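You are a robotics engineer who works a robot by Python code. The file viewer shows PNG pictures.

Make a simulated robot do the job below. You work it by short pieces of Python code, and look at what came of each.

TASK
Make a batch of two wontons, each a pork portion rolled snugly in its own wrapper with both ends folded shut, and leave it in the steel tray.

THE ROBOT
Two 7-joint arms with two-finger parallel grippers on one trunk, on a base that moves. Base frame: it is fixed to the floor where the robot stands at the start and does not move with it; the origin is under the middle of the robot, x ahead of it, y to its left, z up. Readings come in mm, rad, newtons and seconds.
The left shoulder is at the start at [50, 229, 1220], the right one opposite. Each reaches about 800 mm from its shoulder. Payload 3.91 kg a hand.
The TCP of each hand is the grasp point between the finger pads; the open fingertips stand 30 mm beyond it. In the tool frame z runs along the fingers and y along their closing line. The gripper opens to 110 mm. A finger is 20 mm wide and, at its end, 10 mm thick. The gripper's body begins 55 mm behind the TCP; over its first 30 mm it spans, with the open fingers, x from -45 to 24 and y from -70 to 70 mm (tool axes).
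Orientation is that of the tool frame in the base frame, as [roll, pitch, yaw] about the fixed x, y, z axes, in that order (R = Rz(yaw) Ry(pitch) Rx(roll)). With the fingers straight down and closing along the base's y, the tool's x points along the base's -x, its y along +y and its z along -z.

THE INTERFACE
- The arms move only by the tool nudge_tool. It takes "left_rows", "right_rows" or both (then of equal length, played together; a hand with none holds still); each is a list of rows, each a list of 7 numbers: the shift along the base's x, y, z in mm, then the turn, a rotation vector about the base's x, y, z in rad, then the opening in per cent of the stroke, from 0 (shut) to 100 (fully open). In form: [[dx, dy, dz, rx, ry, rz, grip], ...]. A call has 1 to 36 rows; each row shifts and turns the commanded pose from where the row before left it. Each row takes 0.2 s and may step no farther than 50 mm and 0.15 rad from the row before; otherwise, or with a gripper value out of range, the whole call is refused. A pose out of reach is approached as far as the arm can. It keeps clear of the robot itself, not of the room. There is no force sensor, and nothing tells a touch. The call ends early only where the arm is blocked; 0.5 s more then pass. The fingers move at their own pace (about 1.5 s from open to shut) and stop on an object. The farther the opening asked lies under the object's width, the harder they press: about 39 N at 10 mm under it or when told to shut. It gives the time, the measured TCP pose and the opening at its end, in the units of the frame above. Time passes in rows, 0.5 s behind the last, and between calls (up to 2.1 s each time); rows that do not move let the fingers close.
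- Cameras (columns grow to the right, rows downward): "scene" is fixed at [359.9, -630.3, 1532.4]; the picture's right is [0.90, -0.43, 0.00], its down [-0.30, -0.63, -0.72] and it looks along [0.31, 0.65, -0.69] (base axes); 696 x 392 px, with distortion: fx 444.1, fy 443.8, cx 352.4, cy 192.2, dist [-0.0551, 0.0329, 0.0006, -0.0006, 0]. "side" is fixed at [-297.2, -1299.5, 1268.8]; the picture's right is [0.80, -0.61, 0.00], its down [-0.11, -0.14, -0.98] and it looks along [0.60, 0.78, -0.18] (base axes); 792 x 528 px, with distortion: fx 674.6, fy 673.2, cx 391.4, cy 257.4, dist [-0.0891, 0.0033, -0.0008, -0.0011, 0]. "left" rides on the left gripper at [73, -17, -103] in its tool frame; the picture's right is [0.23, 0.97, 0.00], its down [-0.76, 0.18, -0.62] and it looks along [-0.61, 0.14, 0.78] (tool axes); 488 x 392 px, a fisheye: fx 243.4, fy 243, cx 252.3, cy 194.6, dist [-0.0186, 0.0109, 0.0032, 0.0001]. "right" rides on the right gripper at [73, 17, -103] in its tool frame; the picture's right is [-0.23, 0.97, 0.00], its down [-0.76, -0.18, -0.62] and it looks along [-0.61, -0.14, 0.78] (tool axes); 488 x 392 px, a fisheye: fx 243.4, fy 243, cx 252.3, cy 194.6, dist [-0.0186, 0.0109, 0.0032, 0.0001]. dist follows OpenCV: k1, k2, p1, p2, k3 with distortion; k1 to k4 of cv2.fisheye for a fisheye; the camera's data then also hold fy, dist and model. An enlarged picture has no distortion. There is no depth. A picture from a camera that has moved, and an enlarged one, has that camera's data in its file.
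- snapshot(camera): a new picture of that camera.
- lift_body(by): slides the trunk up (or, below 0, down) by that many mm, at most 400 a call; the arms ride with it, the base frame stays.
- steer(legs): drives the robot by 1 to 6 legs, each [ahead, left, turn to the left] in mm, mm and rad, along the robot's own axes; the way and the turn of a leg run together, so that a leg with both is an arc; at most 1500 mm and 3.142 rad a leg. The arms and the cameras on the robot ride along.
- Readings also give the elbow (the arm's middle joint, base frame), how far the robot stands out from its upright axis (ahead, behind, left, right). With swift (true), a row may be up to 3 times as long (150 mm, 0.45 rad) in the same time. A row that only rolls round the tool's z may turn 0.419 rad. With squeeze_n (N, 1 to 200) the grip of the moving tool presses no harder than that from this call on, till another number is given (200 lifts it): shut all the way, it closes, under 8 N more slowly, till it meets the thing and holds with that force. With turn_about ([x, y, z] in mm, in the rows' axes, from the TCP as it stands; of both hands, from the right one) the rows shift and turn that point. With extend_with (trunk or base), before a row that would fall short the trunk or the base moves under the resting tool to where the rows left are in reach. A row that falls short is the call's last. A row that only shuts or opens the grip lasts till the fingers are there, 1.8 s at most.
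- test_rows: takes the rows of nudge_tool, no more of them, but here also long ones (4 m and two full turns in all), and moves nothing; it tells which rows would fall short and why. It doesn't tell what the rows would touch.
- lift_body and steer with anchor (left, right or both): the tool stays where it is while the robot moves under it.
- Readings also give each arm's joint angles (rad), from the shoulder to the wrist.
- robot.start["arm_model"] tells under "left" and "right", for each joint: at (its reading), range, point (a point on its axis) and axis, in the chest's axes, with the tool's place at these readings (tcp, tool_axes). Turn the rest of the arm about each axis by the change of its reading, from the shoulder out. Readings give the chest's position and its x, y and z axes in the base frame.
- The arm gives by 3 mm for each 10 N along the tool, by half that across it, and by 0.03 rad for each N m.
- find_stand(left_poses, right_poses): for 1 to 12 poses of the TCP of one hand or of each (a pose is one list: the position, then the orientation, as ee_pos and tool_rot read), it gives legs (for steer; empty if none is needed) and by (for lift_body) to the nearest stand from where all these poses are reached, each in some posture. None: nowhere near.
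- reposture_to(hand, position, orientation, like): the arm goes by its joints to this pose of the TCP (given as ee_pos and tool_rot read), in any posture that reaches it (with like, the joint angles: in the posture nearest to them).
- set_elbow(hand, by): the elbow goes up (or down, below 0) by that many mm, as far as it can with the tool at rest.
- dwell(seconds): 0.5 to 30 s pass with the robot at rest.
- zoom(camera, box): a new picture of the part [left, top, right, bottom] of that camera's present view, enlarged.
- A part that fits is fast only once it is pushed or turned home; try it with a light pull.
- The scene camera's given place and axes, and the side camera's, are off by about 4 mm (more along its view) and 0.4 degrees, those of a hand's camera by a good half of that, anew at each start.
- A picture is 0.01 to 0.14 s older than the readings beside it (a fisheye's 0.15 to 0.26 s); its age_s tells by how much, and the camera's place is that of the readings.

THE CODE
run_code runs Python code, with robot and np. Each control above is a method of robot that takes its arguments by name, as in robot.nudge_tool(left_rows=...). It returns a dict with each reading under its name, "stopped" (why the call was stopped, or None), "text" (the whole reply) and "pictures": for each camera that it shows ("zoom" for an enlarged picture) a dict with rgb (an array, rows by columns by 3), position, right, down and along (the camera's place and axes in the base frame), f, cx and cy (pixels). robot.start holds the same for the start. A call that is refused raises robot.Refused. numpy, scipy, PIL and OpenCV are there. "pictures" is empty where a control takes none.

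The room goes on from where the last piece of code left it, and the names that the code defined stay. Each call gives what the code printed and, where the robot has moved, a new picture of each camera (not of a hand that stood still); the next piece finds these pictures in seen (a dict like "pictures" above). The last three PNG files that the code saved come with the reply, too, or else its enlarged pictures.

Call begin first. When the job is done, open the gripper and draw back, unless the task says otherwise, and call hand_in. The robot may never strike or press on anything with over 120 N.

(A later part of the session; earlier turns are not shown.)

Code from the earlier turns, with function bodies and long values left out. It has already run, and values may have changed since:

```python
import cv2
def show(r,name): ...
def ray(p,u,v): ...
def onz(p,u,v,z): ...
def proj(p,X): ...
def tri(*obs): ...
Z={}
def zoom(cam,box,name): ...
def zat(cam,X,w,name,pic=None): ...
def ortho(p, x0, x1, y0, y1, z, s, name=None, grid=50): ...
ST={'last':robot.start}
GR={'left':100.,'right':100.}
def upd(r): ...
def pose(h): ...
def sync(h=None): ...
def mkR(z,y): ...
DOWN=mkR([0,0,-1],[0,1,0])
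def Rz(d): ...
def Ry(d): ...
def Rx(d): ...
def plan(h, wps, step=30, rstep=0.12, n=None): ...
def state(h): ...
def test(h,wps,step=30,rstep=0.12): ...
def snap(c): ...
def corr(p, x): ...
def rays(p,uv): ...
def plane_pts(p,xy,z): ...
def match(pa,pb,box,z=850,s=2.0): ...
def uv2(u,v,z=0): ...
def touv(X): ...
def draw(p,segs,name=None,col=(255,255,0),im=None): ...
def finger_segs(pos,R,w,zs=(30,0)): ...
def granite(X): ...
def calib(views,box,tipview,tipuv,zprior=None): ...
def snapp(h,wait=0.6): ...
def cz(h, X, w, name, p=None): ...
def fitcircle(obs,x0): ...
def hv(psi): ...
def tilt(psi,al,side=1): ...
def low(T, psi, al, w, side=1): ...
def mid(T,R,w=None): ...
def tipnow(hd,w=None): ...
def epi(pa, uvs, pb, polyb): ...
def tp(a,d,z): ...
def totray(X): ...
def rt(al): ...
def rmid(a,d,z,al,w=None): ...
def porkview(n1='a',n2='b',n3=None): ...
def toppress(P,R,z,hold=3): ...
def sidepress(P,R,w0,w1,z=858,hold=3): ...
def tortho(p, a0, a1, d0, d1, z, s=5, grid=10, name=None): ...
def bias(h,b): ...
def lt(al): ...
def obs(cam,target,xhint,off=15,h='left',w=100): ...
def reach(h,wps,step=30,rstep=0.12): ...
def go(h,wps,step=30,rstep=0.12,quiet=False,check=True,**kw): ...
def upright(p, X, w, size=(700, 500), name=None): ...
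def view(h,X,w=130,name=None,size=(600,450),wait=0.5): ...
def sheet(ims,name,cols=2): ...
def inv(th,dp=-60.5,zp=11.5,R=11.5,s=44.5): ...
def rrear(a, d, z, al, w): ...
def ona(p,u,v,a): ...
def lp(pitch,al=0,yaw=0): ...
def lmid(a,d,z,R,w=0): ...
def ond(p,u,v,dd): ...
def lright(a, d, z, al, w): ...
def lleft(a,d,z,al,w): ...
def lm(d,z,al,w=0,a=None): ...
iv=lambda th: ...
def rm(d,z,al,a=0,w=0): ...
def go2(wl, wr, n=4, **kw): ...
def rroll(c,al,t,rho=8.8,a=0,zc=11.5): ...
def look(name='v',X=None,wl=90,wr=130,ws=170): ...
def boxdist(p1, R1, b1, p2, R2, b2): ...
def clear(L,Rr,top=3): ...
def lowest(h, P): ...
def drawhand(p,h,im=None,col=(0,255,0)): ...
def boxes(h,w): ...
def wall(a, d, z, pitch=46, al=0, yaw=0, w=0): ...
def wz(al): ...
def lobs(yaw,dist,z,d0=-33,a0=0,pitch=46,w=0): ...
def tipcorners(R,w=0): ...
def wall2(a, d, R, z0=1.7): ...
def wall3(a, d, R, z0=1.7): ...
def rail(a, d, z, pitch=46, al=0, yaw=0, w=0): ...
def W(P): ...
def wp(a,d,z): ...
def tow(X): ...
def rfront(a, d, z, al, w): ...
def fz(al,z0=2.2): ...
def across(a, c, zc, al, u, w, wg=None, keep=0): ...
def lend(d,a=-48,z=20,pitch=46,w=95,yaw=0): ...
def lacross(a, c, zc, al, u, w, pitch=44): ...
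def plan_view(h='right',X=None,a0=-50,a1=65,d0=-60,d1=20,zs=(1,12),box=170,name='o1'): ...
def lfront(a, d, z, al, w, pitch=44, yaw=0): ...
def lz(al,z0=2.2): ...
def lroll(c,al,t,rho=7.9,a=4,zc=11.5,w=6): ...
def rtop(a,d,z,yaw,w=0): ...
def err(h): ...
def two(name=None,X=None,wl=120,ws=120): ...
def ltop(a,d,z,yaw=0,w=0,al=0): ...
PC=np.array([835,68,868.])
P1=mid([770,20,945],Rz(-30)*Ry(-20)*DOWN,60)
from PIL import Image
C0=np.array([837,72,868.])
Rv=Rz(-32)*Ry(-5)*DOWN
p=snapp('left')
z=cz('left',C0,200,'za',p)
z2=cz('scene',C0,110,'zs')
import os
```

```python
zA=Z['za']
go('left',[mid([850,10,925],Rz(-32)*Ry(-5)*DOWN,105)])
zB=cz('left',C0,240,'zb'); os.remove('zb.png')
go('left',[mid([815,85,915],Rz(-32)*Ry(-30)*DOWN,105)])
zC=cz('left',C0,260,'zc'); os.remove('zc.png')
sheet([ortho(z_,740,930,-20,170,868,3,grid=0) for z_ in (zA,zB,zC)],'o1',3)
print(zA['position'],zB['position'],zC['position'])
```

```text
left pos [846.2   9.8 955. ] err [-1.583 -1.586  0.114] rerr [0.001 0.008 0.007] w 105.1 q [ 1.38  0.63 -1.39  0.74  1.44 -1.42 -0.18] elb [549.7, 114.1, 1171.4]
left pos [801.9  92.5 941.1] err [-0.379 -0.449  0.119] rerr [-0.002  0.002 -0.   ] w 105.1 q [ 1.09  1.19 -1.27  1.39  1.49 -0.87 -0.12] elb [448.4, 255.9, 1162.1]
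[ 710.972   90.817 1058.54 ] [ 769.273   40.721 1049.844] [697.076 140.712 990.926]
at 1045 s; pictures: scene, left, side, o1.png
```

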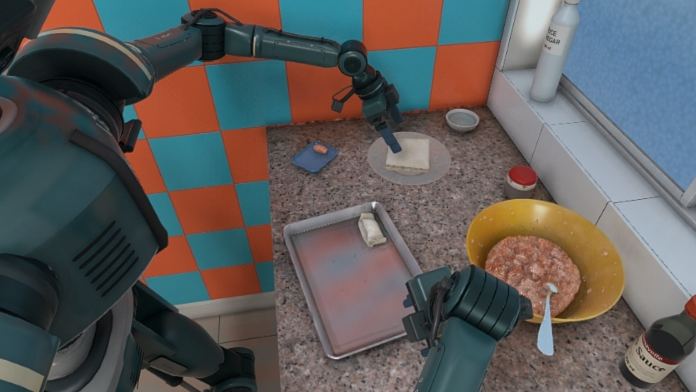

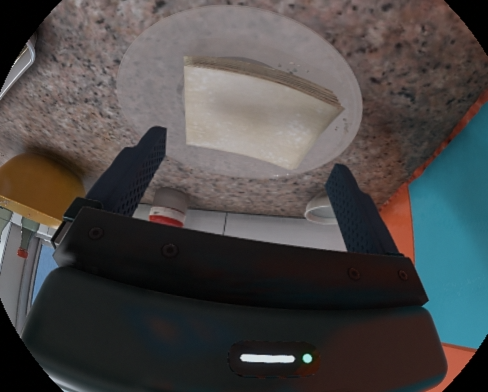

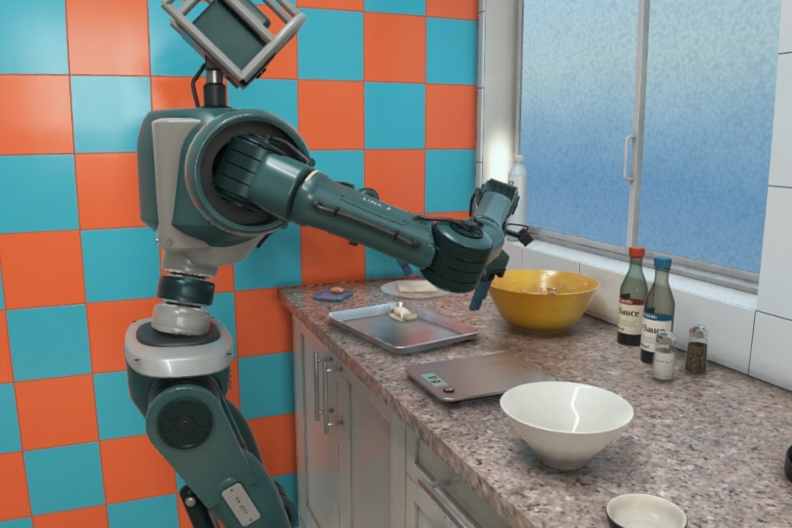

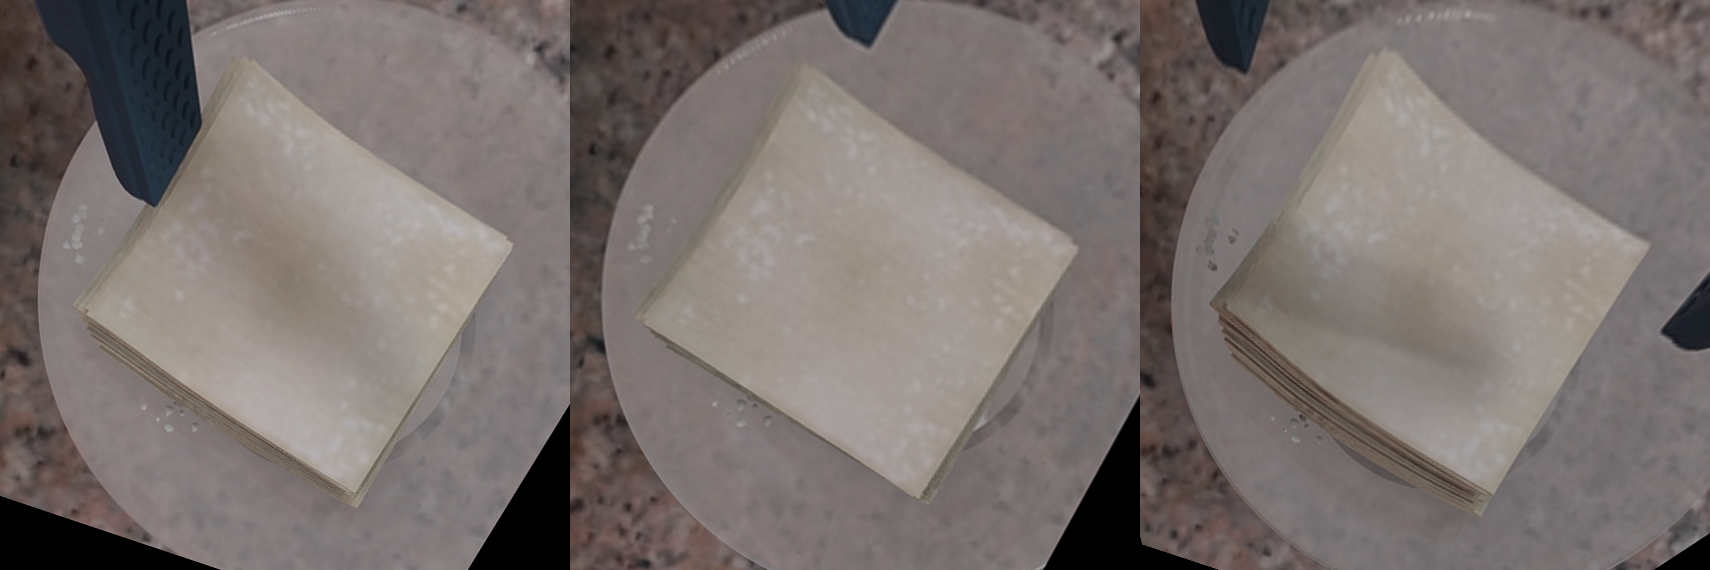

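```python
PS=np.radians(-33); e1=hv(PS); e2=hv(PS+np.pi/2)
def patch(p,X,z,h=9,s=3):
    g=np.arange(-h,h,1/s); A,B=np.meshgrid(g,g,indexing='ij')
    P=np.array([X[0],X[1],z])+A.reshape(-1,1)*e1+B.reshape(-1,1)*e2
    uv=proj(p,P).astype(np.float32).reshape(A.shape+(2,))
    im=cv2.remap(p['rgb'],uv[...,0],uv[...,1],cv2.INTER_CUBIC).astype(np.float32)[...,2]
    im=cv2.GaussianBlur(im,(0,0),1.2)-cv2.GaussianBlur(im,(0,0),7)
    return (im-im.mean())/(im.std()+1e-6)
for u in (-36,-24,-12,0,15,30):
    o=[]
    for v in (36,24,12,0,-12,-24,-36):
        X=C0+u*e1+v*e2; zs=np.arange(858,876,0.25)
        sc=[ (lambda a,b,c:((a*b).mean()+(b*c).mean()+(a*c).mean())/3)(*[patch(p,X,z) for p in (zA,zB,zC)]) for z in zs]
        i=int(np.argmax(sc)); o.append('%.1f(%.1f)'%(zs[i],sc[i]))
    print(u,*o)
a=view('left',C0-45*e1,130); b=view('side',C0,150,wait=0); c=view('scene',C0-50*e2,120,wait=0)
sheet([a,b,c],'v')
```

```text
-36 858.5(0.4) 858.5(0.4) 861.8(0.5) 863.2(0.5) 868.8(0.6) 868.0(0.6) 868.5(0.5)
-24 868.8(0.5) 858.5(0.4) 860.8(0.4) 862.0(0.5) 868.2(0.4) 868.8(0.6) 868.5(0.6)
-12 868.8(0.7) 868.2(0.5) 858.2(0.3) 859.8(0.4) 861.5(0.5) 866.5(0.4) 868.8(0.6)
0 875.8(0.5) 868.5(0.8) 868.2(0.5) 871.8(0.3) 859.8(0.4) 860.8(0.5) 865.8(0.5)
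15 875.8(0.4) 875.8(0.5) 868.5(0.8) 868.5(0.6) 871.2(0.4) 859.8(0.3) 862.5(0.5)
30 869.0(0.3) 870.0(0.4) 875.8(0.6) 868.5(0.7) 868.5(0.7) 874.0(0.5) 862.2(0.2)
at 1045 s; pictures: scene, side, v.png
```

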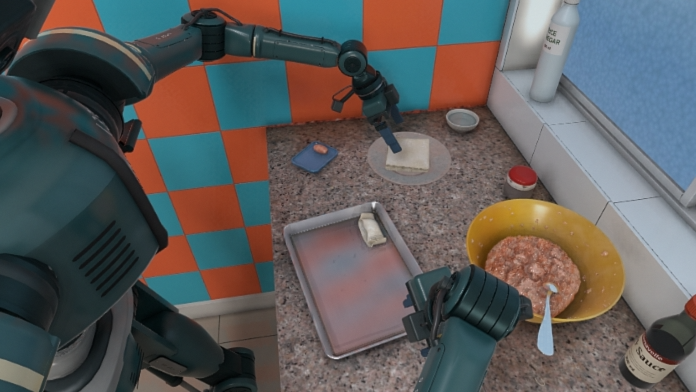

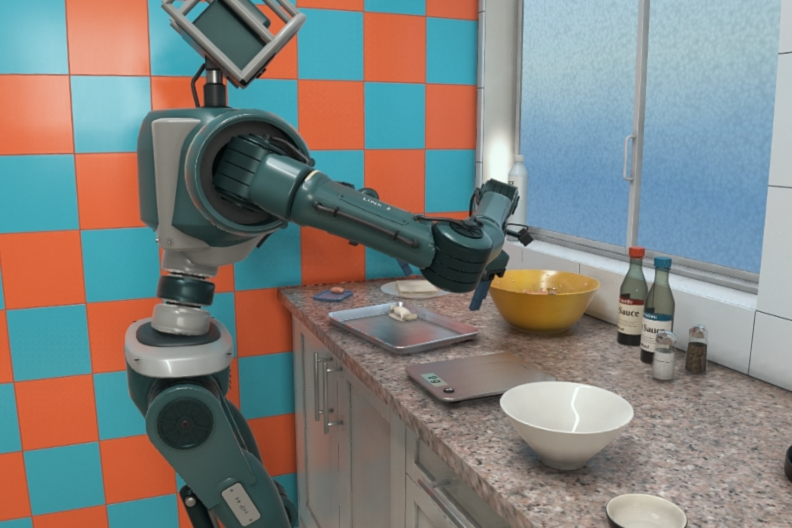

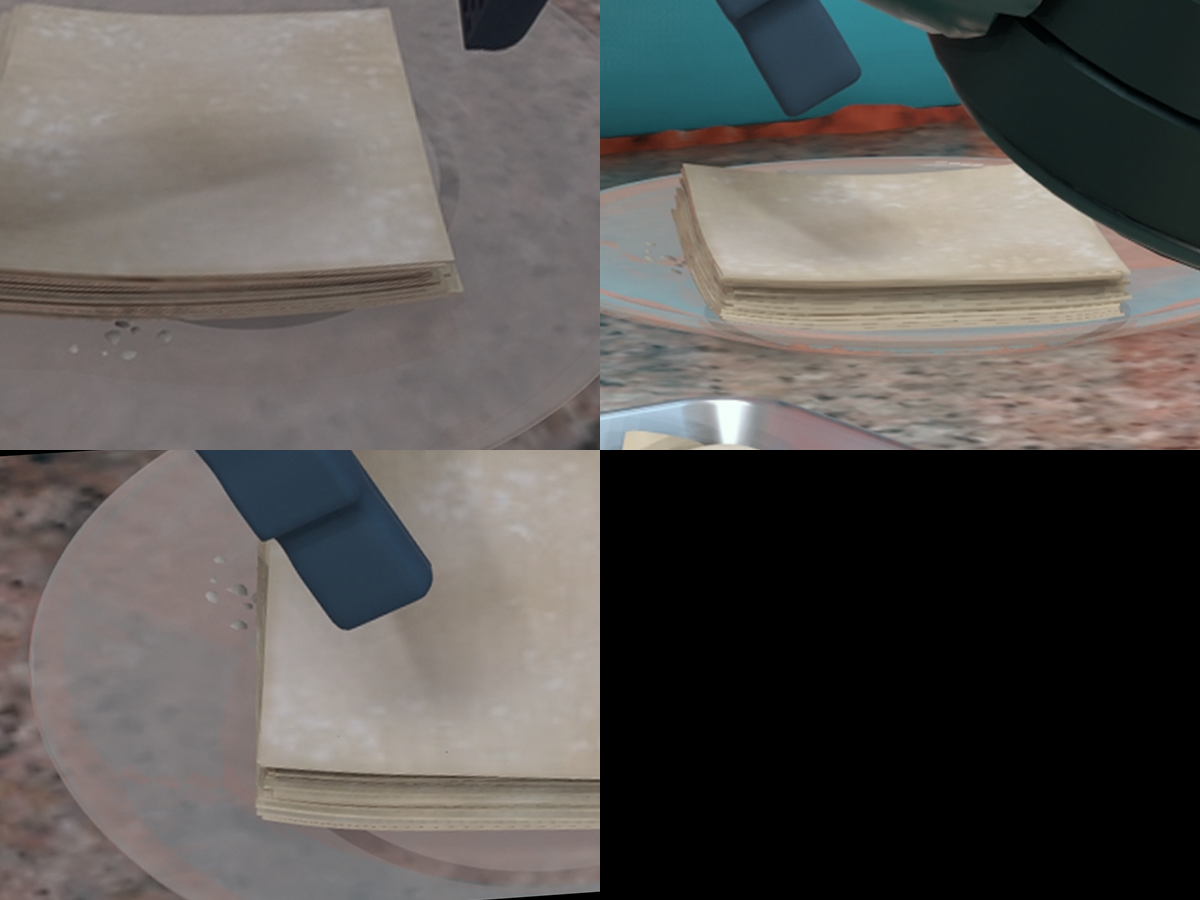

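```python
Rd=Rz(PS*180/np.pi if False else PS)*DOWN
```

```text
at 1045 s; pictures: none, as the robot has not moved
```

```python
PS=-33; e1=hv(PS); e2=hv(PS+90); print(e1,e2)
for u in (-38,-26,-14,0,15,30):
    o=[]
    for v in (40,26,13,0,-13,-26,-40):
        X=C0+u*e1+v*e2; zs=np.arange(860,876,0.25)
        sc=[ (lambda a,b,c:((a*b).mean()+(b*c).mean()+(a*c).mean())/3)(*[patch(p,X,z) for p in (zA,zB,zC)]) for z in zs]
        i=int(np.argmax(sc)); o.append('%.1f(%.1f)'%(zs[i],sc[i]))
    print(u,*o)
```

```text
[ 0.839 -0.545  0.   ] [0.545 0.839 0.   ]
-38 875.8(0.5) 875.8(0.4) 868.8(0.3) 867.8(0.3) 868.0(0.4) 869.0(0.5) 869.0(0.5)
-26 875.8(0.6) 869.2(0.5) 875.8(0.2) 875.2(0.3) 864.5(0.4) 868.2(0.5) 868.5(0.6)
-14 875.0(0.6) 875.0(0.4) 867.8(0.3) 868.2(0.3) 867.8(0.3) 868.2(0.4) 868.2(0.4)
0 869.2(0.6) 868.5(0.4) 868.2(0.3) 868.2(0.4) 868.2(0.3) 868.2(0.4) 868.2(0.4)
15 875.2(0.6) 868.2(0.4) 868.5(0.4) 868.0(0.5) 868.2(0.4) 868.0(0.5) 868.0(0.4)
30 875.8(0.4) 875.8(0.4) 868.5(0.4) 868.2(0.5) 868.0(0.5) 868.0(0.5) 868.2(0.4)
at 1045 s; pictures: none, as the robot has not moved
```

```python
Rd=Rz(PS)*DOWN
P0=C0-14*e1-12*e2
def at(P,z): return np.array([P[0],P[1],z])
go('left',[mid(at(P0,900),Rd,0),mid(at(P0,875),Rd,0)])
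go('left',[mid(at(P0,868.3),Rd,0)],step=3)
a0=view('scene',C0,150)
go('left',[mid(at(P0-6*e1,868.3),Rd,0)],step=2)
a1=view('scene',C0,150)
b=view('side',C0,130,wait=0); c=view('left',C0-25*e1,130,wait=0)
sheet([a0,a1,b,c],'v'); print(tipnow('left'))
```

```text
left pos [819.7  67.6 904.3] err [ 0.977 -1.961 -0.7  ] rerr [ 0.002  0.007 -0.004] w 0.0 q [ 1.26  0.73 -1.39  0.78  1.43 -1.4  -0.26] elb [533.9, 144.5, 1151.2]
left pos [819.6  69.9 898.1] err [ 0.877  0.339 -0.2  ] rerr [ 0.003  0.005 -0.002] w 0.0 q [ 1.25  0.73 -1.38  0.77  1.42 -1.39 -0.26] elb [533.0, 140.9, 1148.3]
left pos [813.7  71.1 897.2] err [ 0.009 -1.729 -1.1  ] rerr [ 0.002  0.004 -0.002] w 0.0 q [ 1.25  0.75 -1.38  0.81  1.42 -1.39 -0.25] elb [530.6, 146.1, 1147.0]
(array([813.457,  71.2  , 867.2  ]), array([813.457,  71.2  , 867.2  ]))
at 1050 s; pictures: scene, left, side, v.png
```

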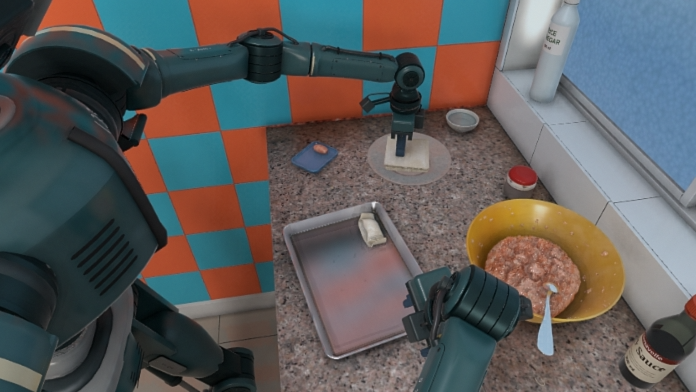

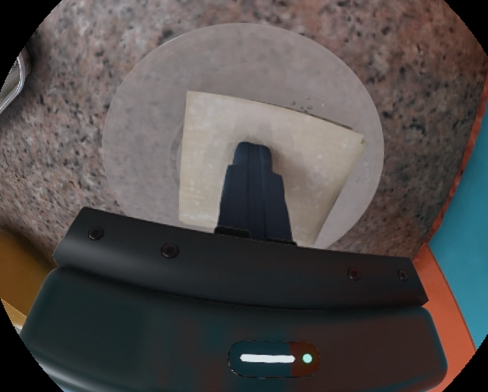

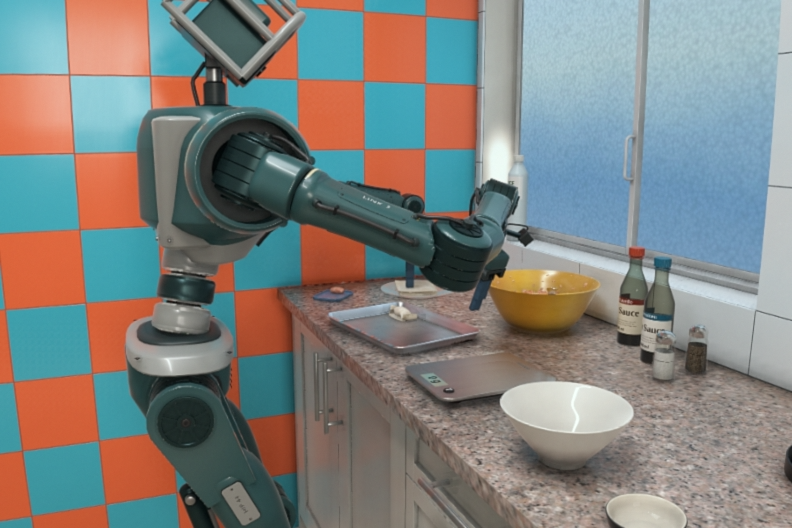

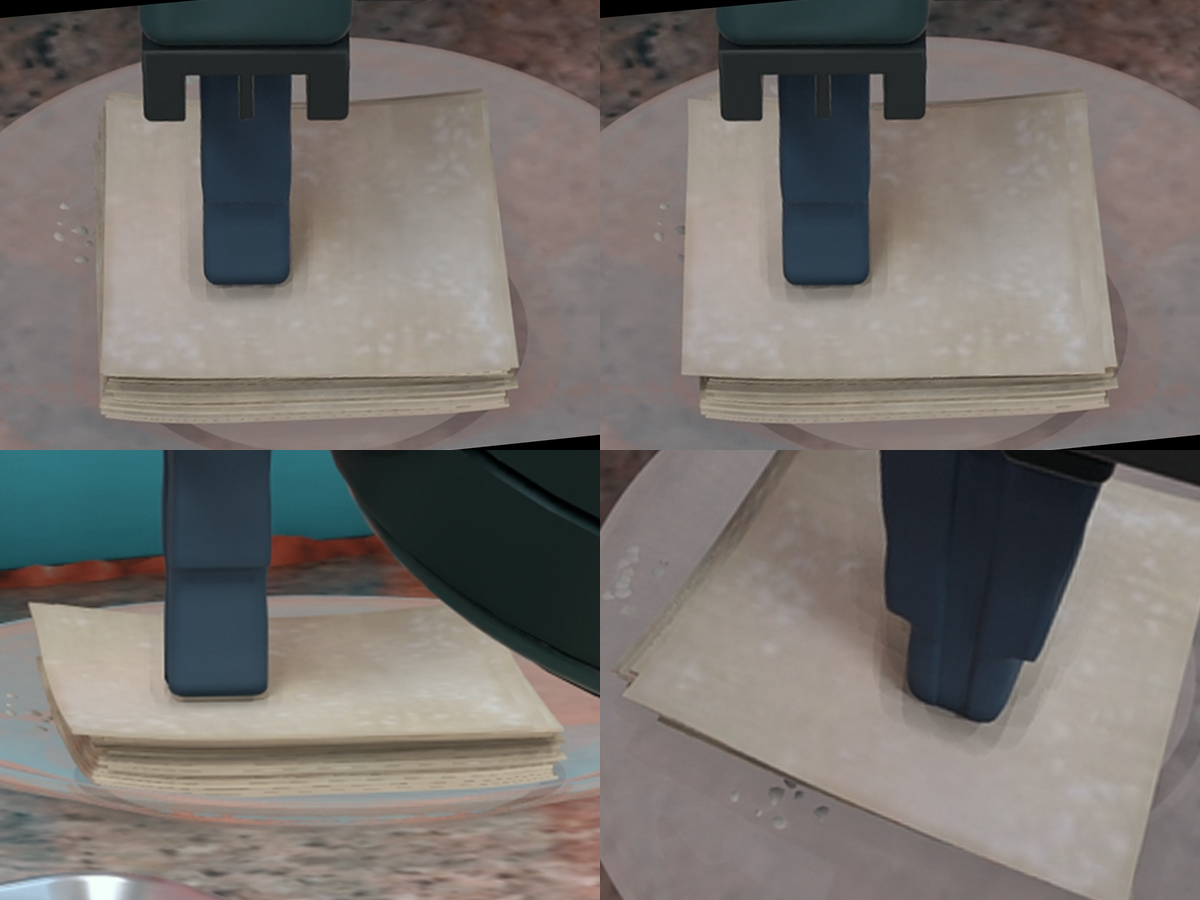

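```python
go('left',[mid(at(P0-20*e1,868.6),Rd,0)],step=2.5)
go('left',[mid(at(P0-20*e1,890),Rd,0)],step=8)
Rs=Rz(PS)*Ry(-40)*DOWN
go('left',[mid(at(C0-75*e1,895),Rs,60)])
a1=view('scene',C0-20*e1,170); b=view('side',C0-20*e1,150,wait=0); c=view('left',C0-60*e1,150,wait=0)
sheet([a1,b,c],'v'); V=(a1,b,c)
```

```text
left pos [801.9  80.9 898.8] err [-0.05   0.446  0.2  ] rerr [ 0.003  0.005 -0.002] w 0.0 q [ 1.23  0.82 -1.38  0.91  1.42 -1.39 -0.21] elb [520.3, 166.3, 1148.4]
left pos [803.2  79.  918.2] err [ 1.25  -1.454 -1.8  ] rerr [ 0.003  0.004 -0.003] w 0.0 q [ 1.26  0.84 -1.36  0.95  1.42 -1.43 -0.2 ] elb [521.8, 170.1, 1156.7]
left pos [757.9 121.4 916.3] err [-0.027 -1.951 -1.681] rerr [-0.001  0.006  0.008] w 60.2 q [ 0.91  1.4  -1.3   1.57  1.6  -0.5  -0.21] elb [399.1, 292.2, 1178.7]
at 1054 s; pictures: scene, left, side, v.png
```

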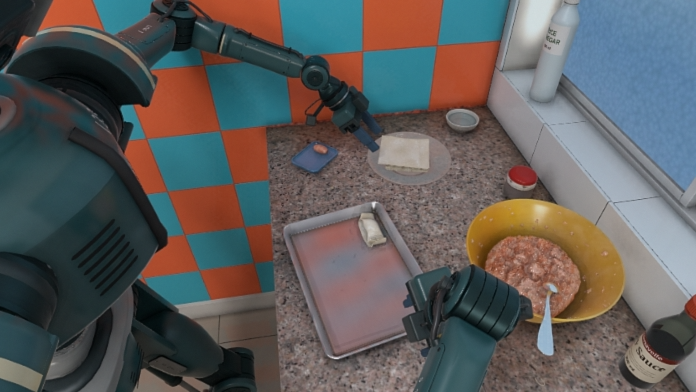

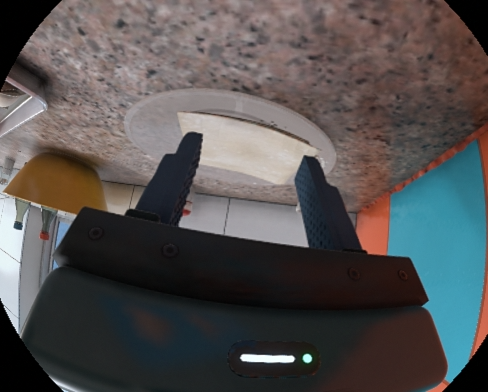

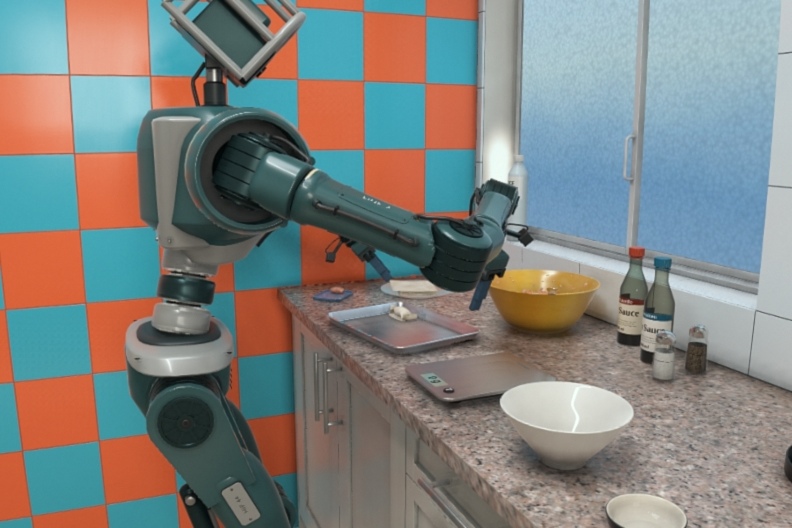

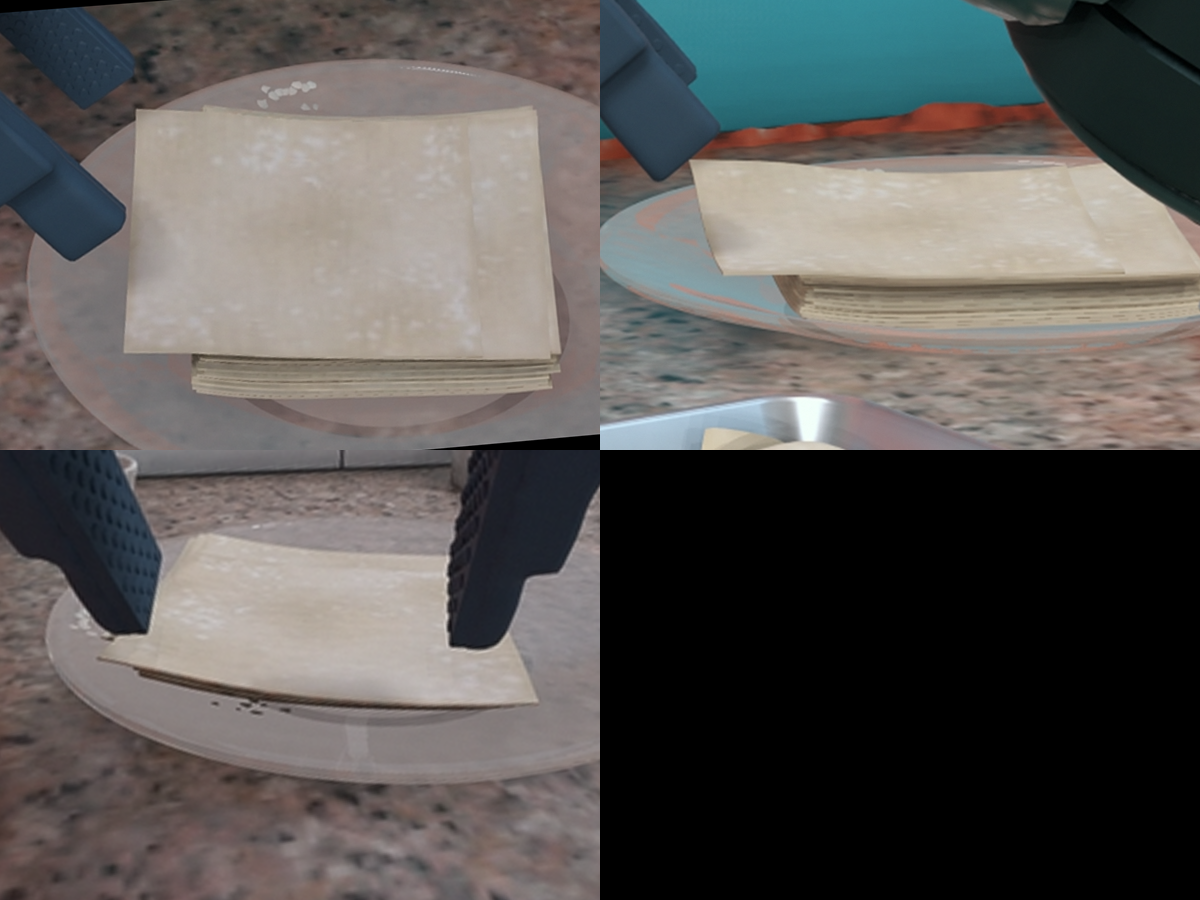

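```python
a1,b,c=V
A_,r=tri((a1,124,352),(b,123,274),(c,538,252)); print(A_,r,(A_-C0)@e1,(A_-C0)@e2)
B_,r=tri((a1,137,109),(b,90,160),(c,98,208)); print(B_,r,(B_-C0)@e1,(B_-C0)@e2, np.linalg.norm(A_-B_))
for px in [(350,247),(400,251),(300,241)]:
    for z in (868,870): X=onz(c,*px,z); print(px,z,round((X-C0)@e1,1),round((X-C0)@e2,1))
X,r=tri((a1,482,357),(b,524,272)); print(X,r,(X-C0)@e1,(X-C0)@e2)
# flour crumbs on plate
X,r=tri((a1,290,92),(c,88,170)); print('crumb',X,r,(X-C0)@e1,(X-C0)@e2)
X,r=tri((zA,*proj(zA,np.array([[930-415/3,170-172/3,868]]))[0]),(zC,*proj(zC,np.array([[930-423/3,170-(1302-1140)/3,868]]))[0])); print('crumb2',X,r,(X-C0)@e1,(X-C0)@e2)
for al in (40,45,50):
  for side in (1,-1):
    P=low(at(C0-60*e1-8*e2,866),PS,al,20,side)
    print(al,side,P[1].apply([1,0,0]).round(2),reach('left',[P])[0],[(n,round(v[2]+852,1)) for n,v in lowest('left',P)])
```

```text
[748.993  61.985 868.909] [0.8, 0.9, 0.4] -68.35477591625735 -56.33131676252575
[805.723 149.505 874.423] [1.1, 1.1, 0.4] -68.44323268657918 47.966633989057 104.44360418210744
(350, 247) 868 -70.0 -13.0
(350, 247) 870 -73.6 -13.1
(400, 251) 868 -70.6 -24.7
(400, 251) 870 -74.2 -24.5
(300, 241) 868 -68.4 -1.0
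(300, 241) 870 -72.1 -1.4
[829.992   7.738 868.018] [0.4, 0.4] 29.12242913619035 -57.711781075709396
crumb [855.714 143.228 863.942] [0.4, 0.4] -23.098197181988457 69.92939244771847
crumb2 [795.891 113.926 858.481] [0.3, 0.3] -57.31144669417055 12.77291348025201
40 1 [0.54 0.84 0.  ] True [('tipA', 878.9), ('tipB', 859.6), ('fA', 894.2), ('fB', 871.7), ('body', 903.5), ('box', 926.7), ('back', 946.5), ('cam', 949.3)]
40 -1 [-0.54 -0.84 -0.  ] True [('tipA', 859.6), ('tipB', 878.9), ('fA', 871.7), ('fB', 894.2), ('body', 903.5), ('box', 926.7), ('back', 946.5), ('cam', 971.1)]
45 1 [0.54 0.84 0.  ] True [('tipA', 880.1), ('tipB', 858.9), ('fA', 894.3), ('fB', 869.5), ('body', 895.7), ('box', 921.2), ('back', 936.7), ('cam', 940.2)]
45 -1 [-0.54 -0.84  0.  ] True [('tipA', 858.9), ('tipB', 880.1), ('fA', 869.5), ('fB', 894.3), ('body', 895.7), ('box', 921.2), ('back', 936.7), ('cam', 964.3)]
50 1 [0.54 0.84 0.  ] True [('tipA', 881.3), ('tipB', 858.3), ('fA', 894.2), ('fB', 867.4), ('body', 887.7), ('box', 915.2), ('back', 926.3), ('cam', 930.7)]
50 -1 [-0.54 -0.84 -0.  ] True [('tipA', 858.3), ('tipB', 881.3), ('fA', 867.4), ('fB', 894.2), ('body', 887.7), ('box', 915.2), ('back', 926.3), ('cam', 956.7)]
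at 1054 s; pictures: scene, side
```

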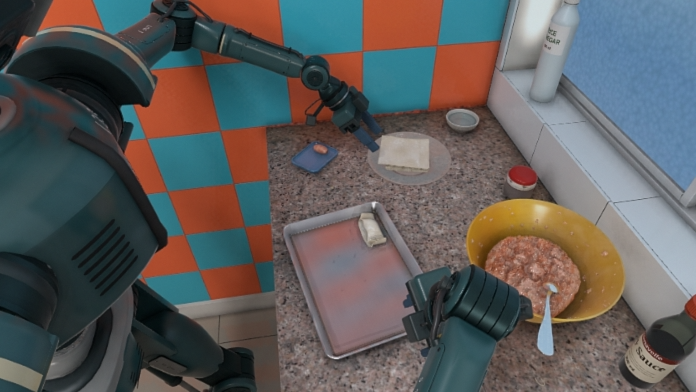

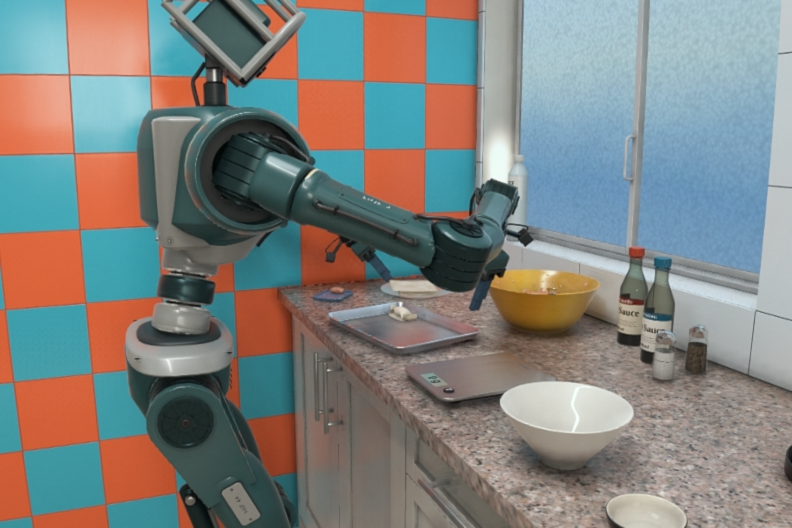

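```python
P1=C0+13*e1-8*e2
go('left',[mid(at(P1,895),Rd,0),mid(at(P1,875),Rd,0)],quiet=True)
go('left',[mid(at(P1,868.3),Rd,0)],step=3,quiet=True)
go('left',[mid(at(P1-22*e1,868.3),Rd,0)],step=3)
a0=view('side',C0-40*e1,170)
go('left',[mid(at(P1-45*e1,868.5),Rd,0)],step=3)
a1=view('scene',C0-50*e1,190); b=view('side',C0-50*e1,170,wait=0); c=view('left',C0-80*e1,170,wait=0)
sheet([a0,a1,b,c],'v'); V=(a1,b,c)
```

```text
left pos [826.2  69.7 898.2] err [ 1.105 -0.492 -0.1  ] rerr [ 0.002  0.001 -0.002] w 0.0 q [ 1.25  0.69 -1.37  0.69  1.42 -1.38 -0.3 ] elb [536.7, 129.6, 1147.3]
left pos [806.5  80.6 899.9] err [ 0.695 -2.119  1.4  ] rerr [ 0.002  0.002 -0.004] w 0.0 q [ 1.22  0.8  -1.36  0.88  1.42 -1.38 -0.23] elb [522.1, 163.4, 1149.4]
at 1062 s; pictures: scene, left, side, v.png
```

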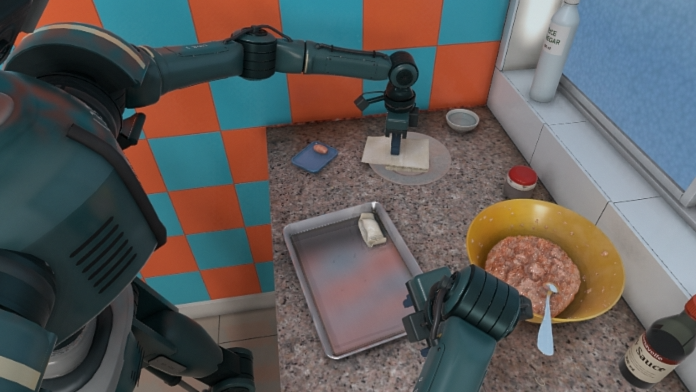

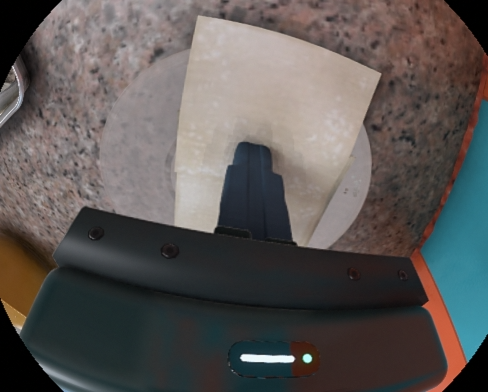

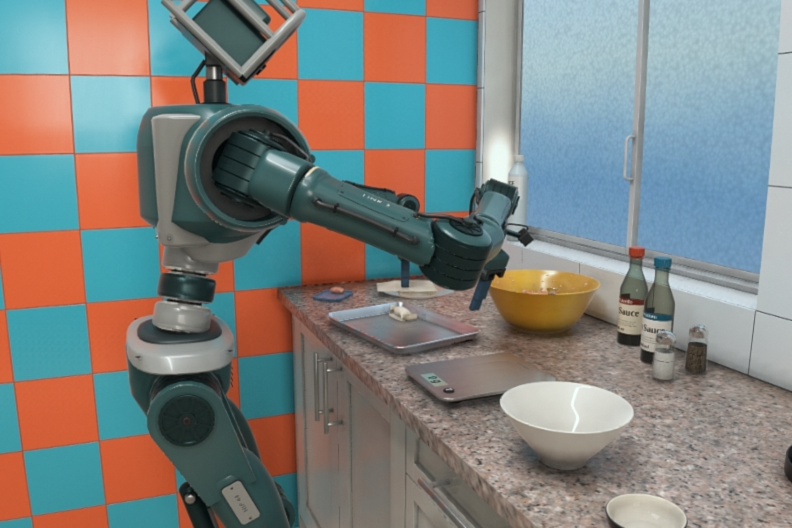

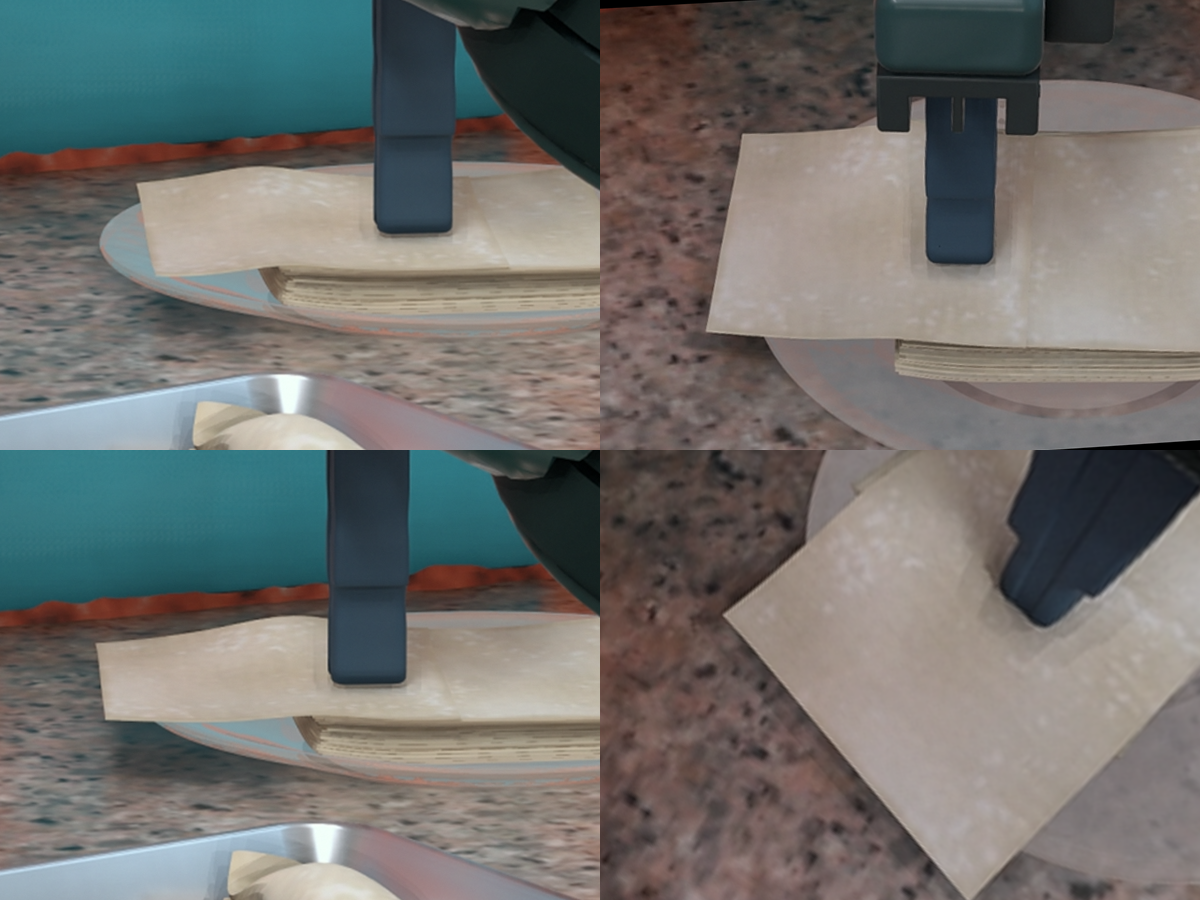

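```python
a1,b,c=V
A_,r=tri((a1,107,332),(b,106,269),(c,368,450)); print(A_,r,(A_-C0)@e1,(A_-C0)@e2)
B_,r=tri((a1,143,134),(b,98,194),(c,124,165)); print(B_,r,(B_-C0)@e1,(B_-C0)@e2, np.linalg.norm(A_-B_))
M_=(A_+B_)/2
go('left',[mid(at(P1-45*e1,895),Rd,0)],step=8,quiet=True)
for side in (1,-1):
    P=low(at(M_-15*e1,900),PS,50,22,side); print(side,reach('left',[P]))
    P=low(at(M_+7*e1,861.5),PS,50,22,side); print([(n,round(v[2]+852,1)) for n,v in lowest('left',P)])
print(GR, pose('left')[1].apply([1,0,0]))
```

```text
[717.111  85.07  868.377] [1.1, 0.7, 0.5] -107.66606766711816 -54.33502507048314
[776.325 169.983 866.766] [1.1, 0.5, 0.6] -104.2521060500918 49.129677134706405 103.53355146624452
1 (True, 'every row is in reach')
[('tipA', 878.4), ('tipB', 853.8), ('fA', 891.2), ('fB', 862.9), ('body', 884.0), ('box', 911.4), ('back', 922.6), ('cam', 926.9)]
-1 (True, 'every row is in reach')
[('tipA', 853.8), ('tipB', 878.4), ('fA', 862.9), ('fB', 891.2), ('body', 884.0), ('box', 911.4), ('back', 922.6), ('cam', 953.0)]
{'left': 0.0, 'right': 54.54545454545454} [-0.837  0.547  0.   ]
at 1063 s; pictures: scene, left, side
```

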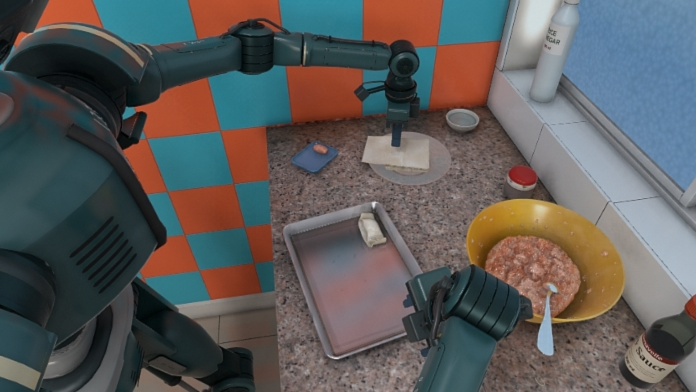

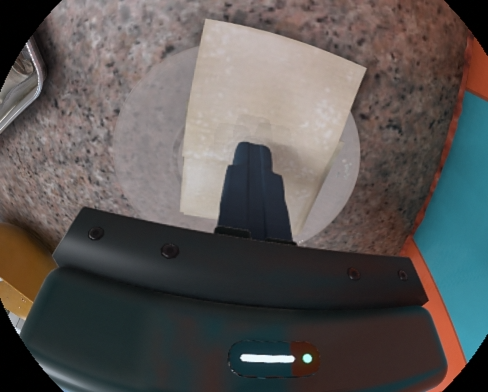

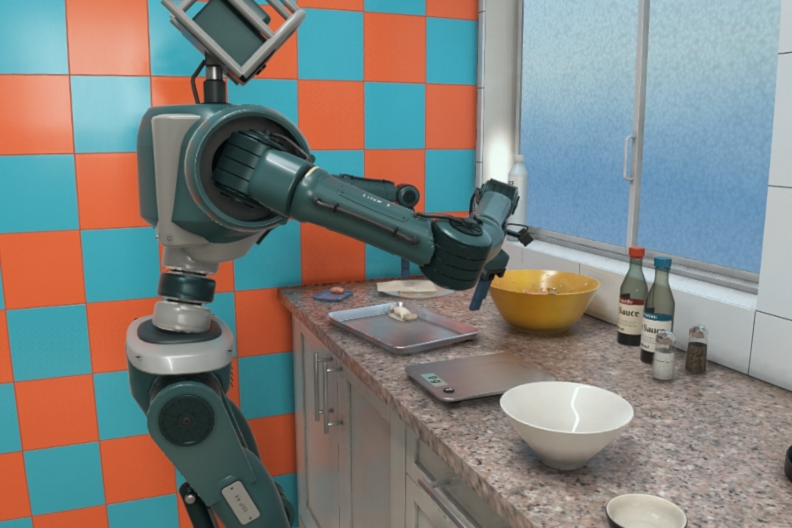

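```python
go('left',[mid(at(P1-43*e1,874),Rd,0)],step=8,quiet=True)
go('left',[mid(at(P1-43*e1,868.3),Rd,0)],step=3,quiet=True)
go('left',[mid(at(P1-49*e1,868.4),Rd,0)],step=2,quiet=True)
go('left',[mid(at(P1-49*e1,905),Rd,0)],step=10,quiet=True)
PG=PS-1.9; g1=hv(PG); M_=M_-5.5*e1
go('left',[low(at(M_-15*g1,910),PG,50,22,-1)])
go('left',[low(at(M_-8*g1,862),PG,50,22,-1)],step=10)
print(ST['last']['text'][-400:])
a1=view('scene',M_,120); b=view('side',M_,110,wait=0); c=view('left',M_,110,wait=0)
sheet([a1,b,c],'v'); V=(a1,b,c)
```

```text
left pos [717.8 147.6 938. ] err [ 1.046 -0.608  0.29 ] rerr [-0.001  0.007 -0.002] w 22.3 q [ 0.68  1.58 -1.22  1.7   2.22 -0.23  0.74] elb [358.0, 315.4, 1212.8]
left pos [724.  143.2 890.6] err [ 1.505 -1.003  0.89 ] rerr [-0.001  0.007 -0.002] w 22.3 q [ 0.6   1.48 -1.21  1.59  2.43 -0.18  0.49] elb [372.1, 308.4, 1186.2]
9, -1.122, 1.607, -1.63, 1.464, 0.735]
right_elbow: [324.0, -633.6, 1109.7]
left joints allow a turn about the tool's z of: [3.84, -2.793]
trunk travel left (down, up): [-441.0, 62.0]
robot x, y, heading: [147.3, -186.9, -0.286]
stands out: [588.0, 295.0, 595.0, 453.0]
chest position: [144.7, -183.8, 1222.5]
chest axes: [[0.9605, -0.2785, -0.0001], [0.2785, 0.9605, -0.0001], [0.0001, 0.0001, 1.0]]
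at 1072 s; pictures: scene, left, side, v.png
```

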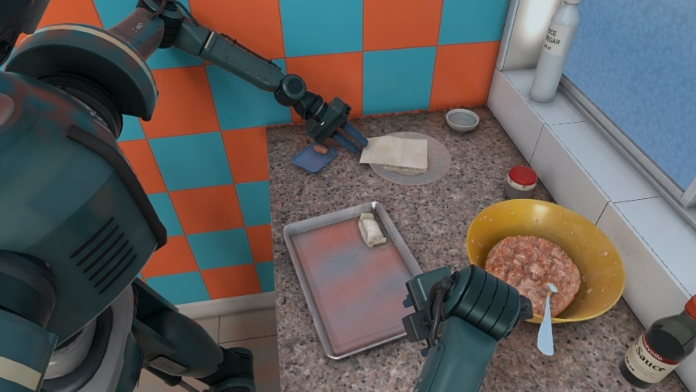

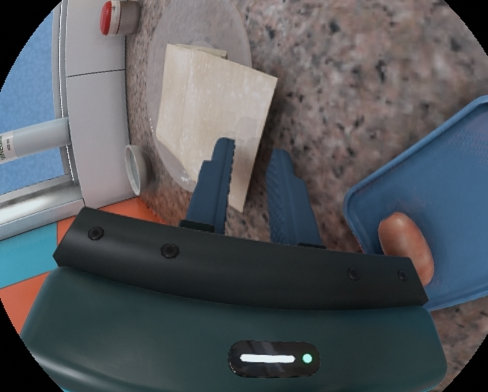

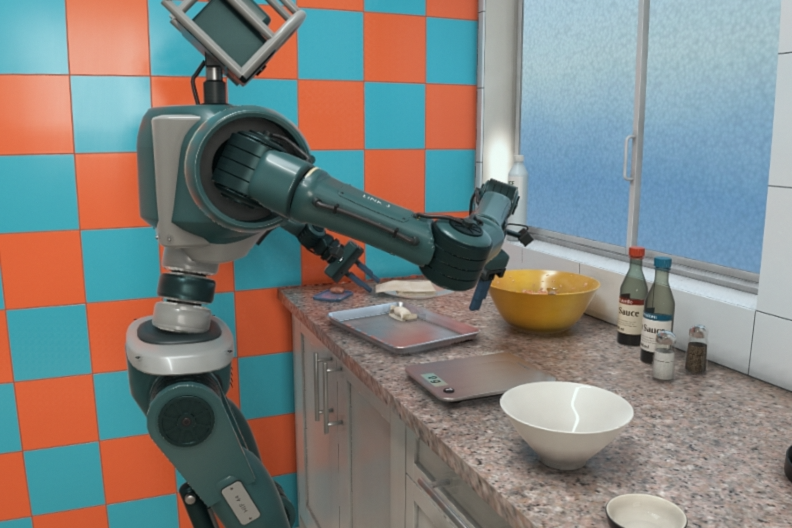

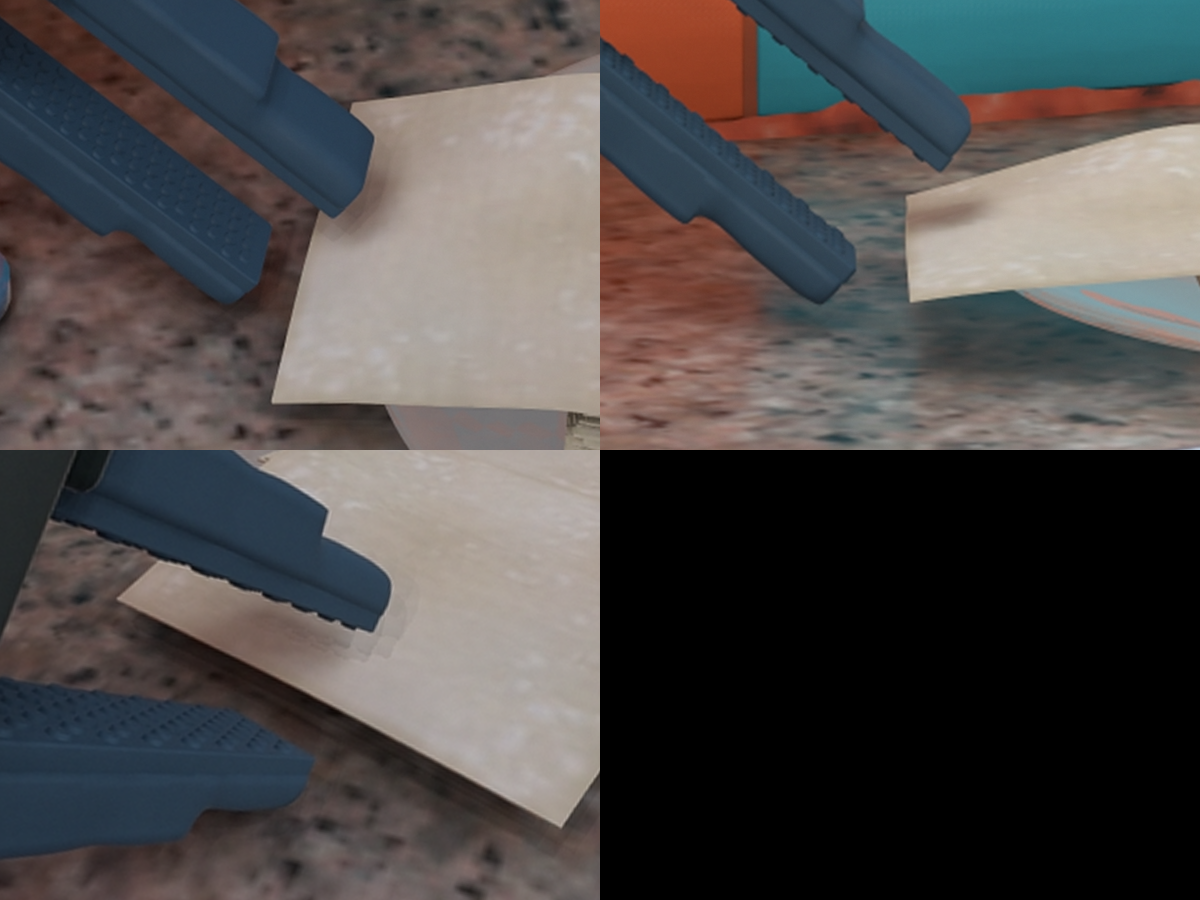

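```python
go('left',[low(at(M_+6.5*g1,860.8),PG,50,22,-1)],step=5,quiet=True)
go('left',[low(at(M_+7*g1,865),PG,50,15,-1),low(at(M_+7*g1,867),PG,50,9,-1),low(at(M_+7*g1,868.5),PG,50,4,-1)],step=1.5,quiet=True)
b0=view('side',M_,110)
go('left',[low(at(M_+7*g1,869),PG,50,0,-1)],step=1,squeeze_n=8)
robot.dwell(seconds=1.0)
go('left',[low(at(M_+7*g1,885),PG,50,0,-1)],step=4)
a1=view('scene',M_+30*g1,160); b=view('side',M_+30*g1,160,wait=0); c=view('left',M_+10*g1,110,wait=0)
sheet([b0,a1,b,c],'v')
```

```text
left pos [730.2 138.4 889. ] err [ 1.202 -1.266  0.716] rerr [-0.005 -0.002 -0.001] w 1.7 q [ 0.61  1.45 -1.21  1.57  2.38 -0.18  0.52] elb [376.0, 305.5, 1178.9]
left pos [729.6 138.  904.3] err [ 0.602 -1.666  0.016] rerr [-0.004 -0.002 -0.   ] w 1.7 q [ 0.66  1.49 -1.24  1.61  2.3  -0.19  0.63] elb [372.3, 309.9, 1191.6]
at 1080 s; pictures: scene, left, side, v.png
```

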